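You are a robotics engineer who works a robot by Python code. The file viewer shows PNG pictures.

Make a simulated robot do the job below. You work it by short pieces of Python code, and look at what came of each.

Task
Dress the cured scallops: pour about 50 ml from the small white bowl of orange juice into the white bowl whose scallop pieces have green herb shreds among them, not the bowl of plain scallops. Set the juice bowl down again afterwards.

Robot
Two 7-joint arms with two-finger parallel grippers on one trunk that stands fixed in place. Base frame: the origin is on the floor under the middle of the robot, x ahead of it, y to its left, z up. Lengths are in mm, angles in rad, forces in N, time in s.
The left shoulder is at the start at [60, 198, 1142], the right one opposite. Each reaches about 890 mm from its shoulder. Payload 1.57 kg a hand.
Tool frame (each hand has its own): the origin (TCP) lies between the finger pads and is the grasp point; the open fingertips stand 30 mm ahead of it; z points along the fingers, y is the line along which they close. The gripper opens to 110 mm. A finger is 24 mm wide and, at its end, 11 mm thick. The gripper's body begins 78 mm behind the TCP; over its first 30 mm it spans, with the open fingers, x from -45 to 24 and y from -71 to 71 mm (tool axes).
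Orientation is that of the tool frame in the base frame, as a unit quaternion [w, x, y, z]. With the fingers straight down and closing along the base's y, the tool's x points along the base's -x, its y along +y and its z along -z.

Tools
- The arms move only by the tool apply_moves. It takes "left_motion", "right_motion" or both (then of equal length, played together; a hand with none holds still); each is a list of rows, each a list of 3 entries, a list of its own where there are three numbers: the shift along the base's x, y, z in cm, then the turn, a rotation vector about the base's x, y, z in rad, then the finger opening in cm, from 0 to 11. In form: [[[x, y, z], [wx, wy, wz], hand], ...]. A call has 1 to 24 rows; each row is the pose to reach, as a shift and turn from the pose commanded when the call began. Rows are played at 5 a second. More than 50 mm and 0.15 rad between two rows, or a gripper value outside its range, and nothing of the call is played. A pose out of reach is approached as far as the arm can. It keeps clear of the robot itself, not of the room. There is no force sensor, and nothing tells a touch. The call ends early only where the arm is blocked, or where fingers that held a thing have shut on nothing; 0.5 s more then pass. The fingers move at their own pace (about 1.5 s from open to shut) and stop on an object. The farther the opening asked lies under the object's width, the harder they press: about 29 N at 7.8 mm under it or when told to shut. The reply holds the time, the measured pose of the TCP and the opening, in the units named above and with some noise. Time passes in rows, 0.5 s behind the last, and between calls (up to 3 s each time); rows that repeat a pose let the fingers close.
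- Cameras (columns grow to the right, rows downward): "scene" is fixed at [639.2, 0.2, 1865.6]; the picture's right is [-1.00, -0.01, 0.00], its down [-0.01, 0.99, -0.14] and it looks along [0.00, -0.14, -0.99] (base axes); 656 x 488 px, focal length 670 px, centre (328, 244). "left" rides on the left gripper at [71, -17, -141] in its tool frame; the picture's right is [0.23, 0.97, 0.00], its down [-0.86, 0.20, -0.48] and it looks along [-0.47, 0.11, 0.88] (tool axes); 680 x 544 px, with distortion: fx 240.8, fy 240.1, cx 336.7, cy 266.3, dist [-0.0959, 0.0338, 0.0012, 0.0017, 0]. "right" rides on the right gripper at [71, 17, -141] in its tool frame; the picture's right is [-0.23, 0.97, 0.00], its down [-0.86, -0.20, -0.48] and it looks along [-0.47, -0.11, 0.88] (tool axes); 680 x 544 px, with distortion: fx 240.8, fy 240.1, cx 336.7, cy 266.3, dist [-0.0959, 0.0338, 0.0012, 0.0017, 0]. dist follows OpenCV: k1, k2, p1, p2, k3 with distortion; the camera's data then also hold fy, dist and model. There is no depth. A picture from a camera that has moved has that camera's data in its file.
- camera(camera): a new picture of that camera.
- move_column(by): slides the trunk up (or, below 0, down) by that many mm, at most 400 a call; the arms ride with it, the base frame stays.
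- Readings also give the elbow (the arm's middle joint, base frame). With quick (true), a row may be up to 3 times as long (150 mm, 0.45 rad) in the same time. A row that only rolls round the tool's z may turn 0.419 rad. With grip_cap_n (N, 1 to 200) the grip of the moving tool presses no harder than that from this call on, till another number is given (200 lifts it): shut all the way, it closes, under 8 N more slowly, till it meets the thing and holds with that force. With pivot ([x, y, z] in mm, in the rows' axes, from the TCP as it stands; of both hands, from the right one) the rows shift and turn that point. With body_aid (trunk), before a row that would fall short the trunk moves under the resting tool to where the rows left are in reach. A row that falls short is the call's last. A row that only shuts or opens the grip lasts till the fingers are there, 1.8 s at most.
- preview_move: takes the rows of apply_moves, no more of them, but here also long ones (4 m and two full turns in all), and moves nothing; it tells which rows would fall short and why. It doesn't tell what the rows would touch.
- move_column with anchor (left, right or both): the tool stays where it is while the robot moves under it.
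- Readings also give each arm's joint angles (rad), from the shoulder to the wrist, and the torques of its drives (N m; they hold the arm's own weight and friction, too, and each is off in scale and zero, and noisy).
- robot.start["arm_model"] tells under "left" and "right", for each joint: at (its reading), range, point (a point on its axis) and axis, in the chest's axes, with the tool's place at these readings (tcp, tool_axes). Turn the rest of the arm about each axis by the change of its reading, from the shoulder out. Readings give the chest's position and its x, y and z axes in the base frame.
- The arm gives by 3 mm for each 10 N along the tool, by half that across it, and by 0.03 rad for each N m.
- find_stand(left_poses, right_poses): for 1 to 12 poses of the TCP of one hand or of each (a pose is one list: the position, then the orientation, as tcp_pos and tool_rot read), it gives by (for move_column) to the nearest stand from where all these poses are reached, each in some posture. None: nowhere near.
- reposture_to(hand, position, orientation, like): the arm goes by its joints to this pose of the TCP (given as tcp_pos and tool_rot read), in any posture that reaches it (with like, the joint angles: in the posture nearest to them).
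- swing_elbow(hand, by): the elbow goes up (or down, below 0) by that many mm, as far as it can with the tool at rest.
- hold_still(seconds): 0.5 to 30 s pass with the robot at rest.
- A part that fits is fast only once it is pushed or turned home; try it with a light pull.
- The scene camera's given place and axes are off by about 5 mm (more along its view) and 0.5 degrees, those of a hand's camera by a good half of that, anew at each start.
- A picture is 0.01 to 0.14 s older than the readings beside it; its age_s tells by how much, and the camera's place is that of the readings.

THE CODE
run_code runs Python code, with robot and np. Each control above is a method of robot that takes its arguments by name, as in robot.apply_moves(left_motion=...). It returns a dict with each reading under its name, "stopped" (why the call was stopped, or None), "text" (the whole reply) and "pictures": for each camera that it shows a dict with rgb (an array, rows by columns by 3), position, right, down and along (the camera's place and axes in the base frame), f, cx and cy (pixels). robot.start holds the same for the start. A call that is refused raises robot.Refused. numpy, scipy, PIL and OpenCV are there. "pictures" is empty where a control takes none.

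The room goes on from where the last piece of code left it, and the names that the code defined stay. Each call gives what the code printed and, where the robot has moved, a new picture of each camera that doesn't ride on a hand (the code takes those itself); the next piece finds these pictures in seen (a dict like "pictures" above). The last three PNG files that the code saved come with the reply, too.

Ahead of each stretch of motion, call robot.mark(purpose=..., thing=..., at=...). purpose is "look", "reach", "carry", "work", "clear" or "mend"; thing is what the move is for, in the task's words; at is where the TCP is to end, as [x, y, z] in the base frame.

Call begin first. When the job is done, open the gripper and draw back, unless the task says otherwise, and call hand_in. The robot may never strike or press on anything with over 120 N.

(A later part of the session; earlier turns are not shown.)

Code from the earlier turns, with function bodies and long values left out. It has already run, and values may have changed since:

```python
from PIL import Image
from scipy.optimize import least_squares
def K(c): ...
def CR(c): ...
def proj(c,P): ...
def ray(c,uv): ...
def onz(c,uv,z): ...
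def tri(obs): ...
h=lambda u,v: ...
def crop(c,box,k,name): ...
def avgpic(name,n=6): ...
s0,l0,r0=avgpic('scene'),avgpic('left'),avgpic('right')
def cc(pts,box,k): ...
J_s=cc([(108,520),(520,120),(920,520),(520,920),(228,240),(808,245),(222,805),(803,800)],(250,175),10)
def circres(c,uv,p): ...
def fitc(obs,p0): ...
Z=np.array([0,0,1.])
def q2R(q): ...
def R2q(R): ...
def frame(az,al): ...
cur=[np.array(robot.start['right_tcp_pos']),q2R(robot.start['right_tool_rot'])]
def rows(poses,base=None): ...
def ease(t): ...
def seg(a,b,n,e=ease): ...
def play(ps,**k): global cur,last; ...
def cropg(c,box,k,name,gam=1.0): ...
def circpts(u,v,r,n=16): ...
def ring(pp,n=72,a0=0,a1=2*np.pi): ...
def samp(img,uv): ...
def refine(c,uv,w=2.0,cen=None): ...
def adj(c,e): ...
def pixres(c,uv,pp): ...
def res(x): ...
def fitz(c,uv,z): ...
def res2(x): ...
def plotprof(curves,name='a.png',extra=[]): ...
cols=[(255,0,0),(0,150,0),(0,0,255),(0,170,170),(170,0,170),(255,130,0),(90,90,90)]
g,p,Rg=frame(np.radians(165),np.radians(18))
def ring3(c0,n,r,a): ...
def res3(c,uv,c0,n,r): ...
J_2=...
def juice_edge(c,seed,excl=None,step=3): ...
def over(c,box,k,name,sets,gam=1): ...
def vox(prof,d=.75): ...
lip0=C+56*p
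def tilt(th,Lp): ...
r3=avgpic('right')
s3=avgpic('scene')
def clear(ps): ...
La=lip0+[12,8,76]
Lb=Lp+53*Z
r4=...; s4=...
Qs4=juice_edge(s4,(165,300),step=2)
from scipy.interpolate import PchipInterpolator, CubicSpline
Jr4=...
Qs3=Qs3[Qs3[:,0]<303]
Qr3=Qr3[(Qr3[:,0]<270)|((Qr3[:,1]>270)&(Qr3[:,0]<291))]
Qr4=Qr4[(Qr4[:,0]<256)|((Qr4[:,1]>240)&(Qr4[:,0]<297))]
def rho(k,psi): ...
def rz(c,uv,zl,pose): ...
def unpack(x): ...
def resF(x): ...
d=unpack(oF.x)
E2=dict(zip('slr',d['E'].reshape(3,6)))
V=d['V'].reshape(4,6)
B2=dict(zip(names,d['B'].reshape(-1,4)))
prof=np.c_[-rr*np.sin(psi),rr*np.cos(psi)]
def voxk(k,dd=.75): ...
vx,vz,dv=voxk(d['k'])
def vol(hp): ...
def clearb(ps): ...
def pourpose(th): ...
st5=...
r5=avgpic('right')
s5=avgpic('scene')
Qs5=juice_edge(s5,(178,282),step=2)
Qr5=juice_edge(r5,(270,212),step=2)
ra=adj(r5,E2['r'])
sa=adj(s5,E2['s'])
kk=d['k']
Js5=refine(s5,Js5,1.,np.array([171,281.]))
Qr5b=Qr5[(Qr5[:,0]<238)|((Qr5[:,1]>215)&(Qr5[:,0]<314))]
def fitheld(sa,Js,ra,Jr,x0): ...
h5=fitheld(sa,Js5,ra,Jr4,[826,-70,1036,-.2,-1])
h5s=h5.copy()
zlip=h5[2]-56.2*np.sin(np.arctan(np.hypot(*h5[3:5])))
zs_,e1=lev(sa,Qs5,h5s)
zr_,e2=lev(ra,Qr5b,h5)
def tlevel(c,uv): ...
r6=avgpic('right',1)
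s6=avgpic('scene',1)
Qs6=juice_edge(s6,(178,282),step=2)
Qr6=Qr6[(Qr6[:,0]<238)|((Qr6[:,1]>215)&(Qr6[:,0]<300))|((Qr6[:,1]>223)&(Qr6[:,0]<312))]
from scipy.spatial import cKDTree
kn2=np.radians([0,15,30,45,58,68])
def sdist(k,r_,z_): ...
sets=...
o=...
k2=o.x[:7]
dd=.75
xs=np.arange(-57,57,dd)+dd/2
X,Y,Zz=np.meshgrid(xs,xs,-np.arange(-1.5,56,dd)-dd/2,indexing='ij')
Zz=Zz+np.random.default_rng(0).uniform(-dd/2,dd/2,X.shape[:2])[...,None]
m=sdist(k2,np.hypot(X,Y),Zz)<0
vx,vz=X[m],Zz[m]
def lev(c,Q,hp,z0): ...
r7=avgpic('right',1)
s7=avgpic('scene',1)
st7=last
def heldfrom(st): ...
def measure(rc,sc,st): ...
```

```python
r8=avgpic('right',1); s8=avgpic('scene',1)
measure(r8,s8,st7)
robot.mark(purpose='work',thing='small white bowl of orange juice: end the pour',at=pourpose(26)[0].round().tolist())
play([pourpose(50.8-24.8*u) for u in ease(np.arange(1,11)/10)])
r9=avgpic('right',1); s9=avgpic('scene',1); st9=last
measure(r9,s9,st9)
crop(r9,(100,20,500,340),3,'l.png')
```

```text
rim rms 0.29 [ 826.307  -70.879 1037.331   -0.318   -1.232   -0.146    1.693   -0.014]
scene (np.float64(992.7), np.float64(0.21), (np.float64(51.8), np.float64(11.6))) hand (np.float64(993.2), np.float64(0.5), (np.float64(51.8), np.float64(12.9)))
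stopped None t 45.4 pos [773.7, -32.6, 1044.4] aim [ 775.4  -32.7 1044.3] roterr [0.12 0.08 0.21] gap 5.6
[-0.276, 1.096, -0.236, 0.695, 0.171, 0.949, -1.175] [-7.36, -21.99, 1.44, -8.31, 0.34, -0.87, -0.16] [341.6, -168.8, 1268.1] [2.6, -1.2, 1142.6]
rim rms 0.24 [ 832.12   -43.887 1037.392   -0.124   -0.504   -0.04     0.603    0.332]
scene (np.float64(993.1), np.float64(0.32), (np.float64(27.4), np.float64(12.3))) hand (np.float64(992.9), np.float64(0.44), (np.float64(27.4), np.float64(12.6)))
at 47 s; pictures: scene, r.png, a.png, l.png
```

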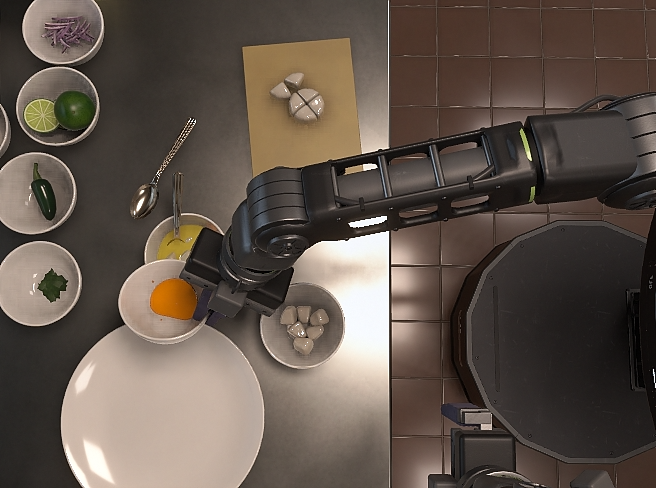

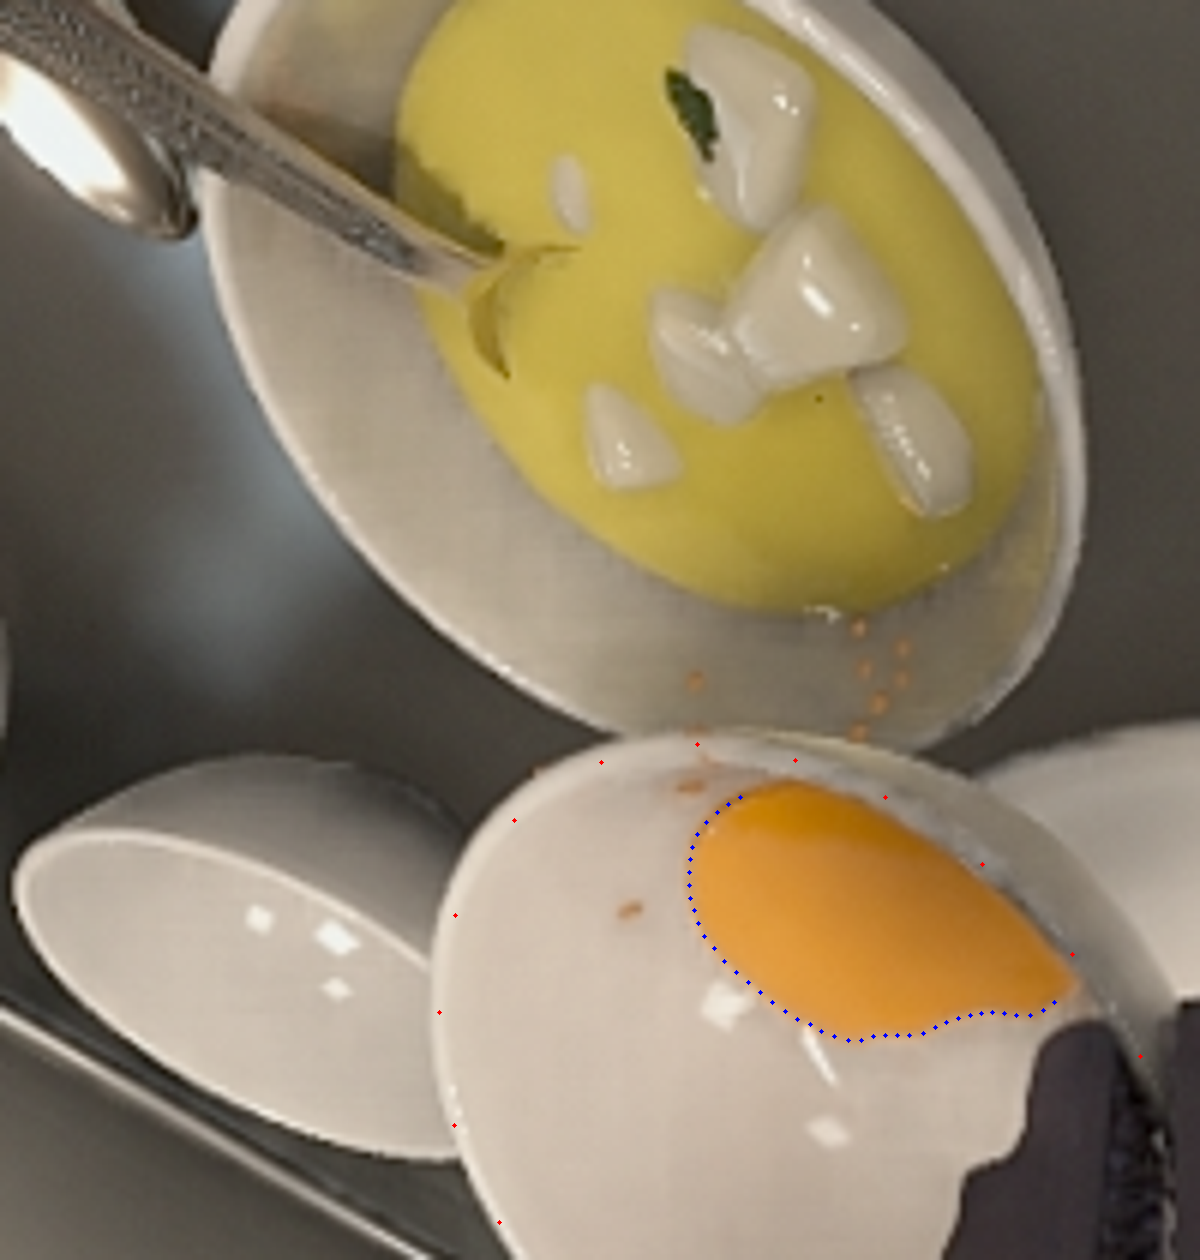

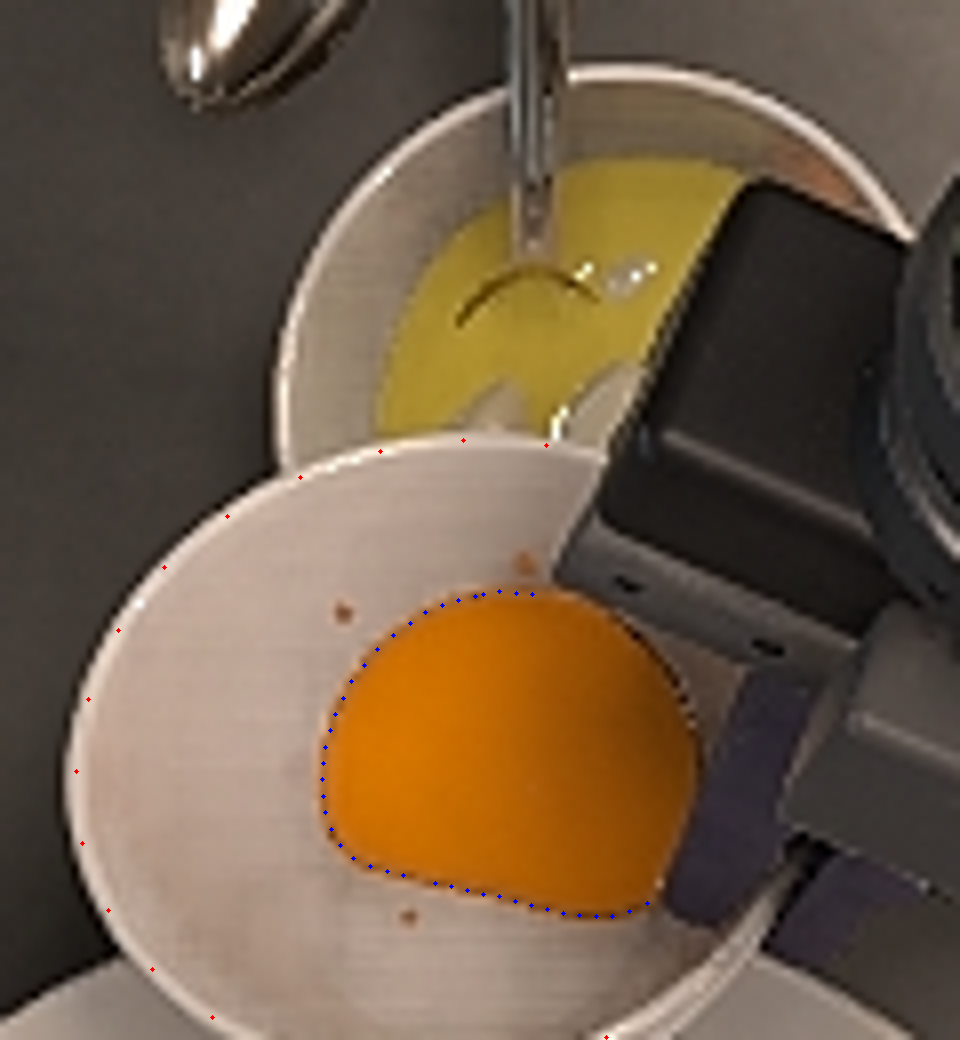

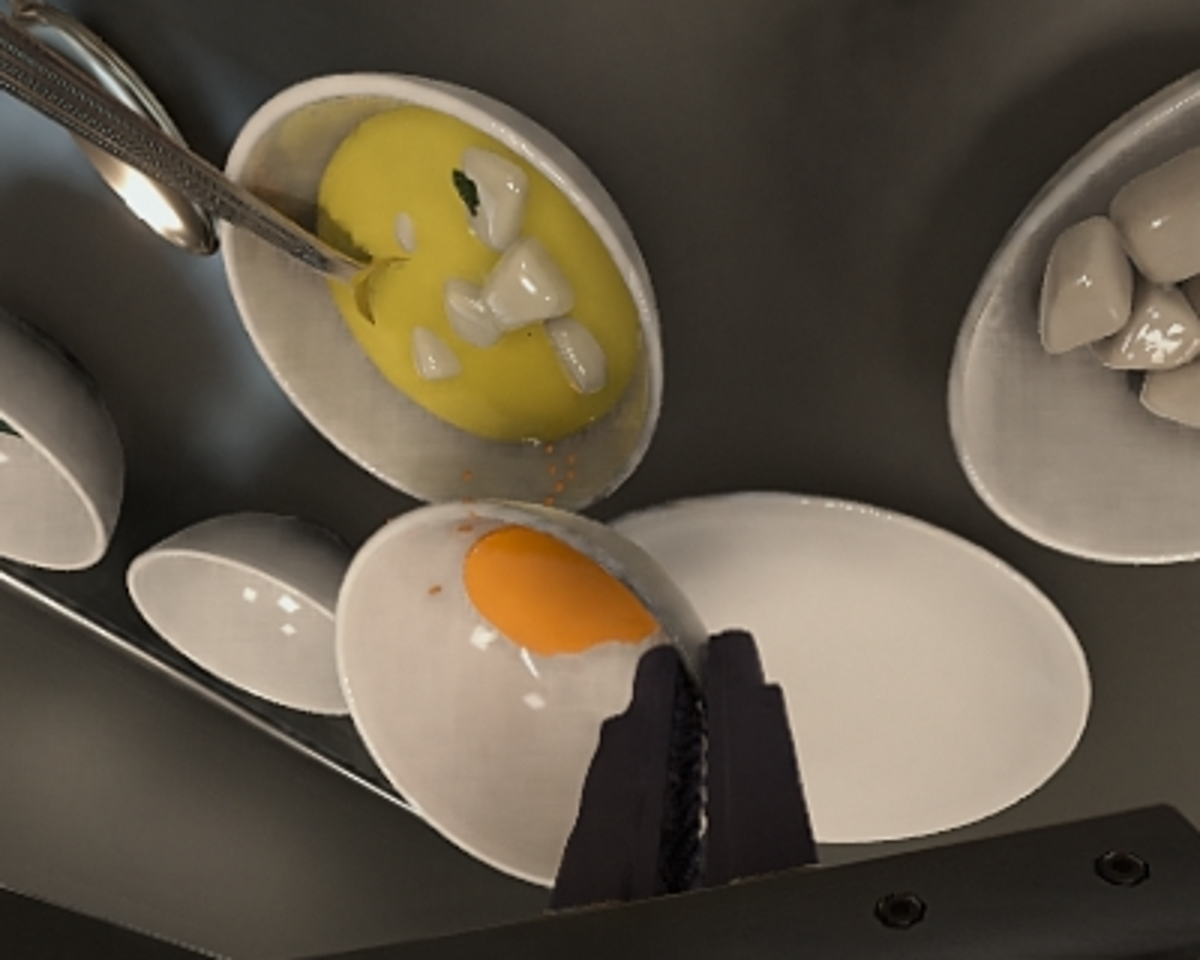

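```python
Le=lip0+np.array([0,0,2.3]); ps=[]
for i in range(1,25):
    u=ease(min(1,i/17)); w=ease(np.clip((i-11)/13,0,1))
    Lq=Lb+(Le-Lb)*u; top=La[2]+(Lb[2]-La[2])*(1-u)**2.5; Lq[2]=top+(Le[2]-top)*w
    ps.append(tilt(-1+27*(1-u)**1.6,Lq))
print(clear(ps),ps[-1][0]); pv=robot.preview_move(right_motion=rows(ps)); print(pv['text'])
if pv['text'].startswith('every') and min(clear(ps))>10:
    robot.mark(purpose='carry',thing='small white bowl of orange juice',at=ps[-1][0].round().tolist())
    play(ps)
    r10=avgpic('right',1); s10=avgpic('scene',1)
    over(r10,(200,175,350,325),7,'r.png',[(J_2,(255,0,0))]); over(s10,(250,175,355,280),8,'a.png',[(J_s,(255,0,0))])
```

```text
[14, 14, 16, 17, 18, 18, 19, 20, 21, 24, 31, 37, 40, 40, 39, 37, 34, 30, 27, 24, 23, 21, 21, 21] [ 612.1405123  -133.63402297  968.65334627]
every row is in reach
stopped None t 55.8 pos [610.7, -132.8, 970.7] aim [ 612.1 -133.6  968.7] roterr [-0.08 -0.25  0.28] gap 5.6
[-0.651, 0.73, -0.585, 1.658, -0.199, 0.634, -0.984] [-4.89, -13.37, -0.44, -7.18, -0.3, -0.43, -0.13] [251.6, -157.4, 1379.6] [1.8, 0.2, 1141.6]
at 57 s; pictures: scene, r.png, a.png
```

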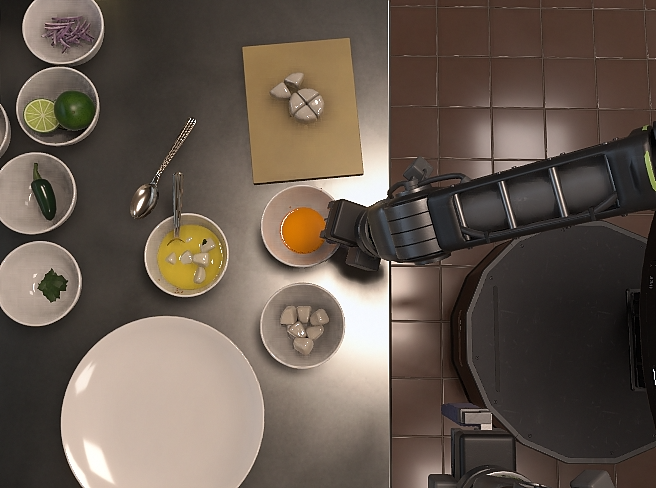

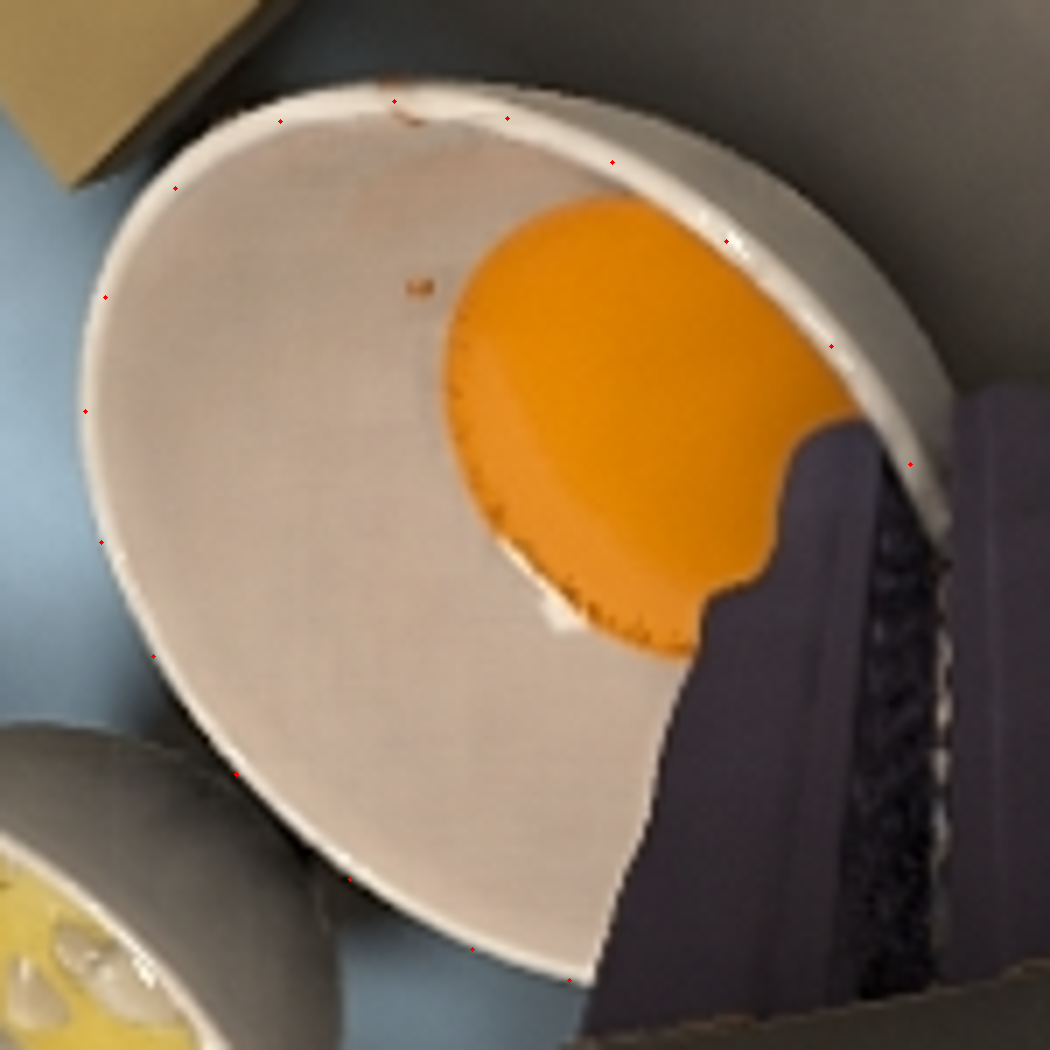

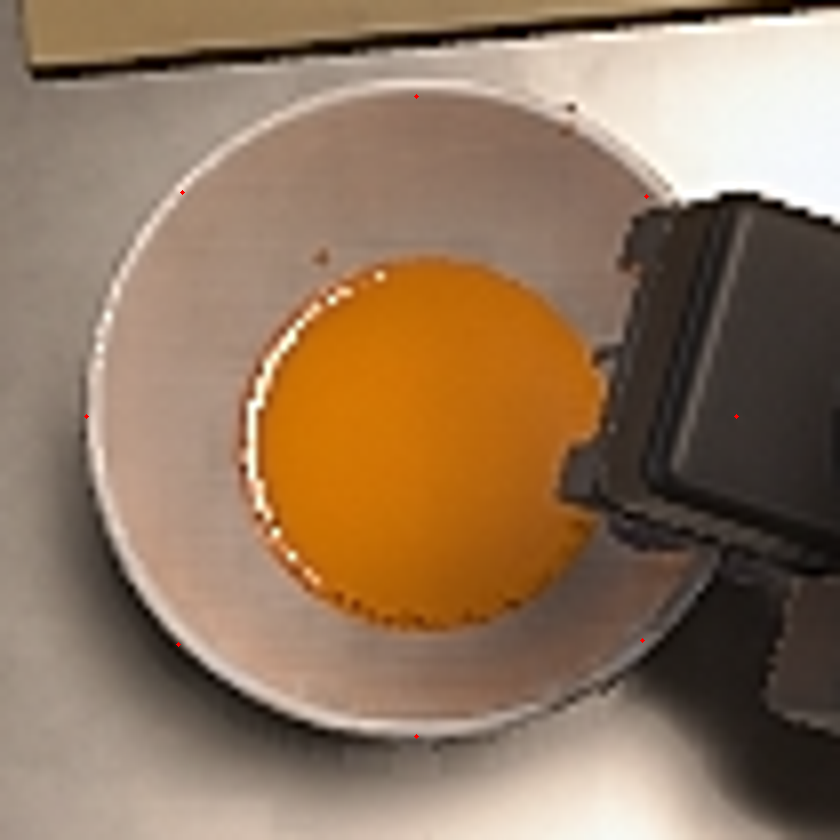

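```python
P0=cur[0]-1.5*Z; R0=cur[1]; z0=R0.apply(Z)
end=P0-150*z0+np.array([-40,0,0])
ps=[(P0,R0,0),(P0,R0,3.0)]
for u in ease(np.arange(1,12)/11):
    ps.append((P0-150*u*z0+np.array([-40,0,0])*u**3,R0,3+8*np.clip((u-.2)/.8,0,1)))
pv=robot.preview_move(right_motion=rows(ps)); print(pv['text'])
if pv['text'].startswith('every'):
    robot.mark(purpose='clear',thing='small white bowl of orange juice',at=end.round().tolist())
    play(ps)
    s11=avgpic('scene',3); r11=avgpic('right',2)
    hp=np.r_[B2['J'][:3],0,0]
    print('start',lev(adj(s0,E2['s']),juice_edge(s0,(302,230),step=2),hp,930))
    sa=adj(s11,E2['s']); Jf=refine(s11,proj(sa,ring(B2['J'],24)),3); cf=fitz(sa,Jf,hp[2]); print(cf,hp)
    print('end',lev(sa,juice_edge(s11,(302,230),step=2),np.r_[cf[:2],hp[2],0,0],920))
    a=np.concatenate([s0['rgb'][100:390,110:370],s11['rgb'][100:390,110:370]],1); Image.fromarray(a).resize((1560,870),Image.BICUBIC).save('a.png'); crop(r11,(100,100,450,340),4,'r.png')
```

```text
every row is in reach
stopped None t 64.8 pos [527.7, -118.8, 1112.4] aim [ 528.  -119.2 1109.8] roterr [-0.   -0.26 -0.2 ] gap 109.9
[-0.993, 0.333, -0.702, 1.817, -0.375, 0.941, -0.822] [-3.51, -6.28, 1.47, -7.61, -0.25, -0.14, -0.12] [147.2, -205.0, 1437.4] [1.1, 1.2, 1141.7]
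start (np.float64(930.8), np.float64(0.31), (np.float64(0.0), np.float64(68.8)))
[ 666.  -149.6   56.5] [ 668.83453905 -147.95322672  962.63634536    0.            0.        ]
end (np.float64(919.6), np.float64(0.28), (np.float64(0.0), np.float64(17.3)))
at 68 s; pictures: scene, a.png, r.png
```

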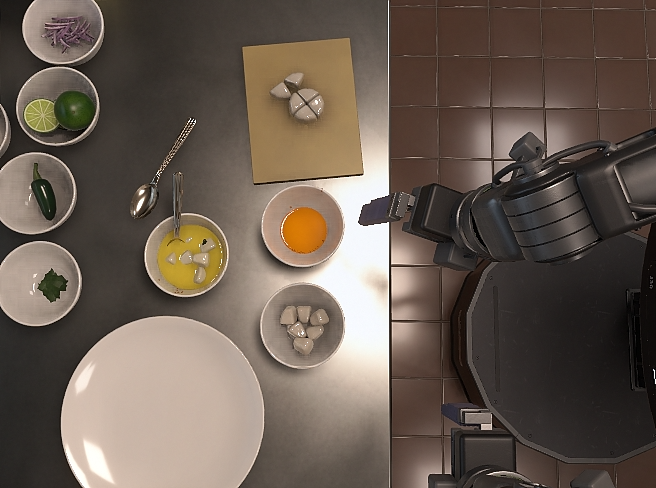

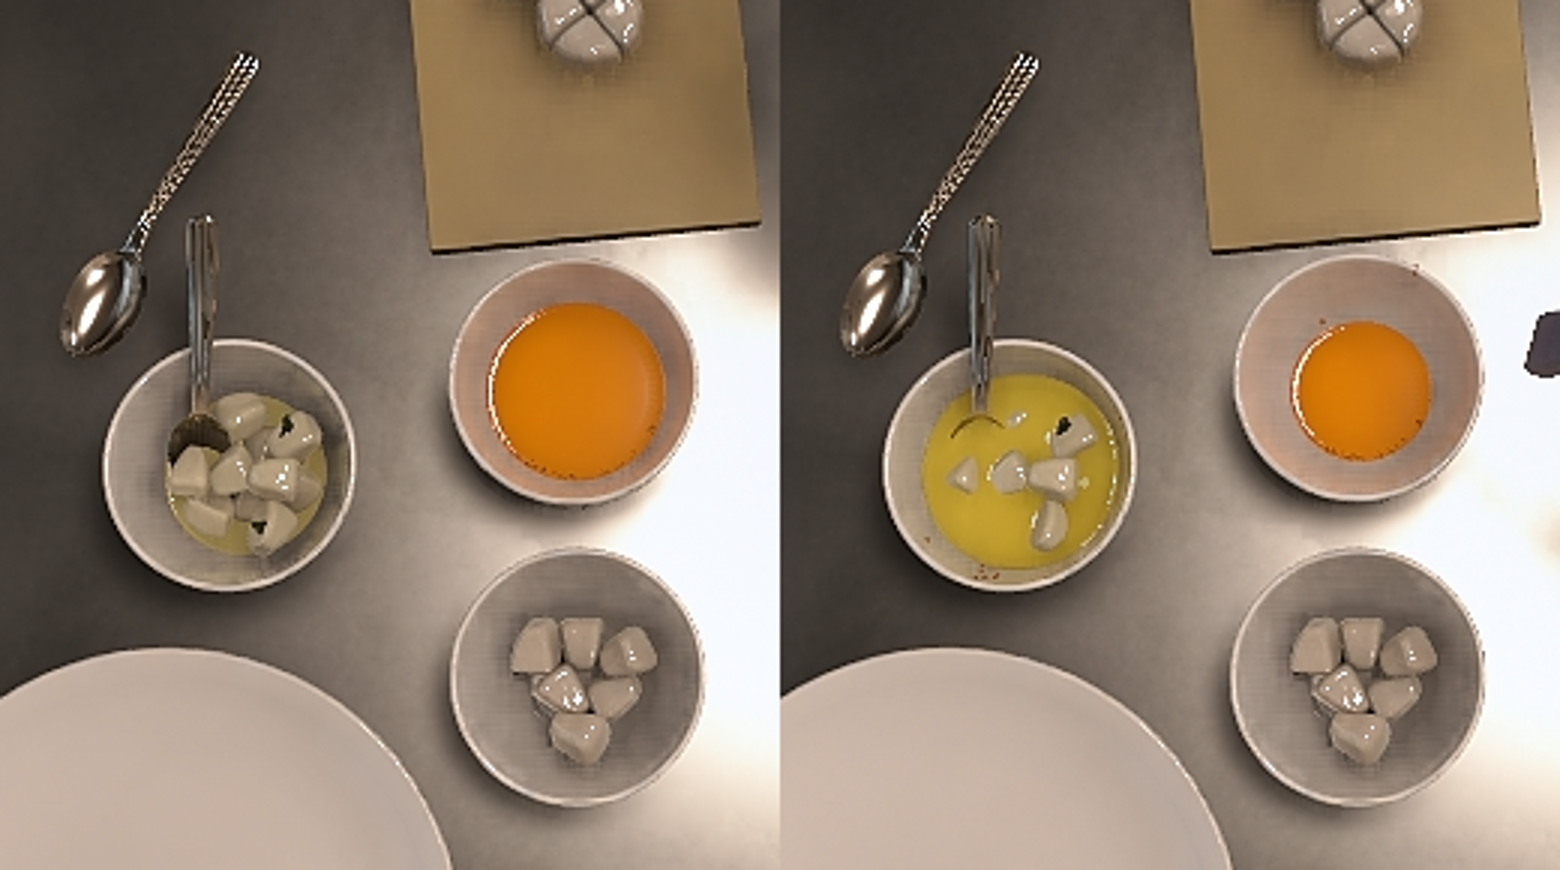

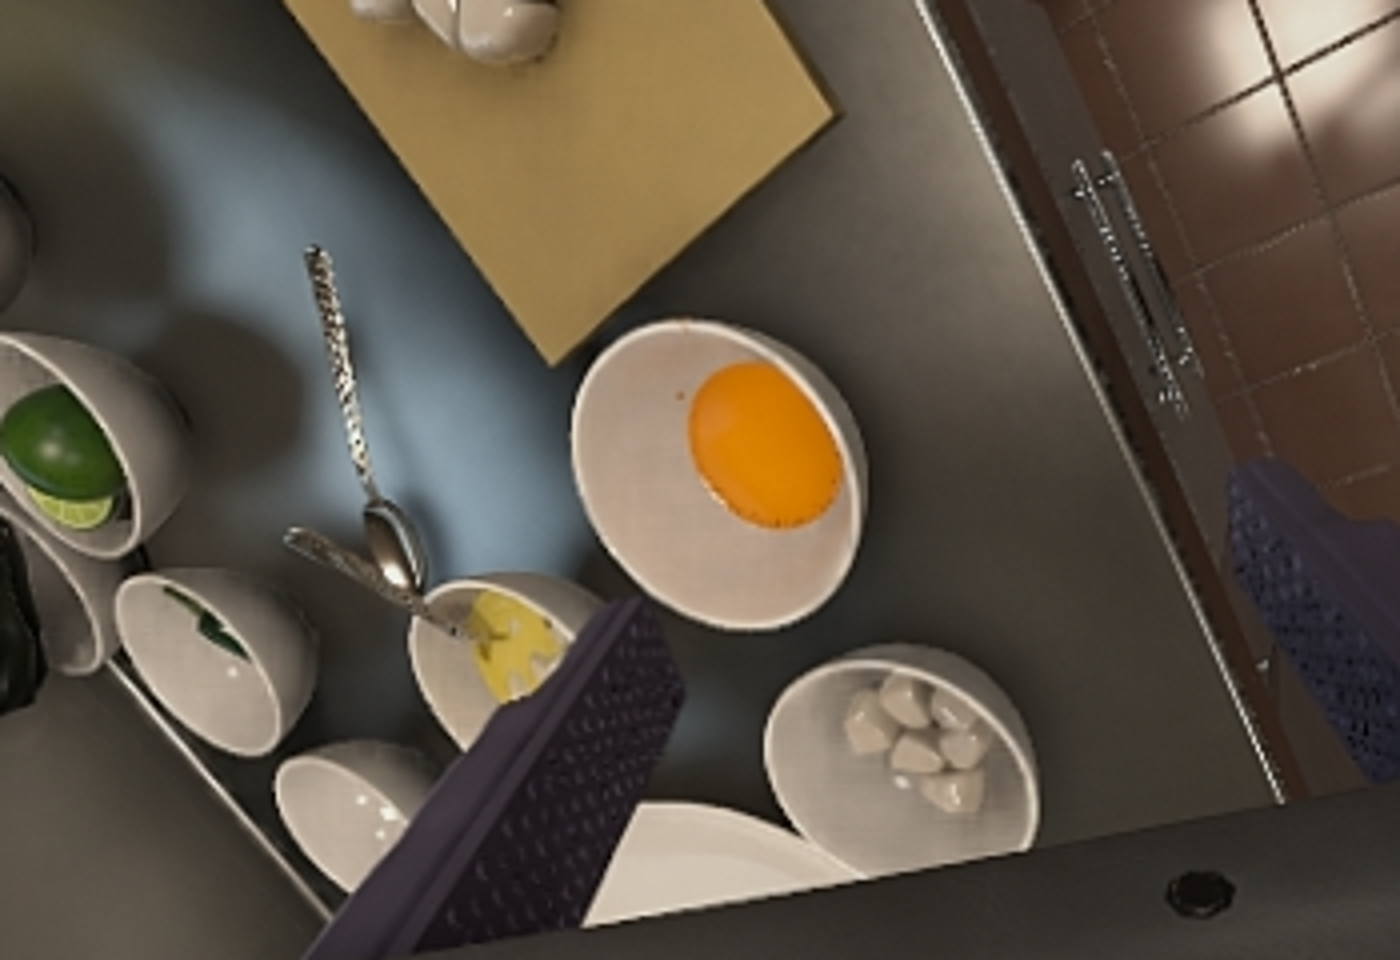

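Request:
hand_in()

```text
Handed in.
```

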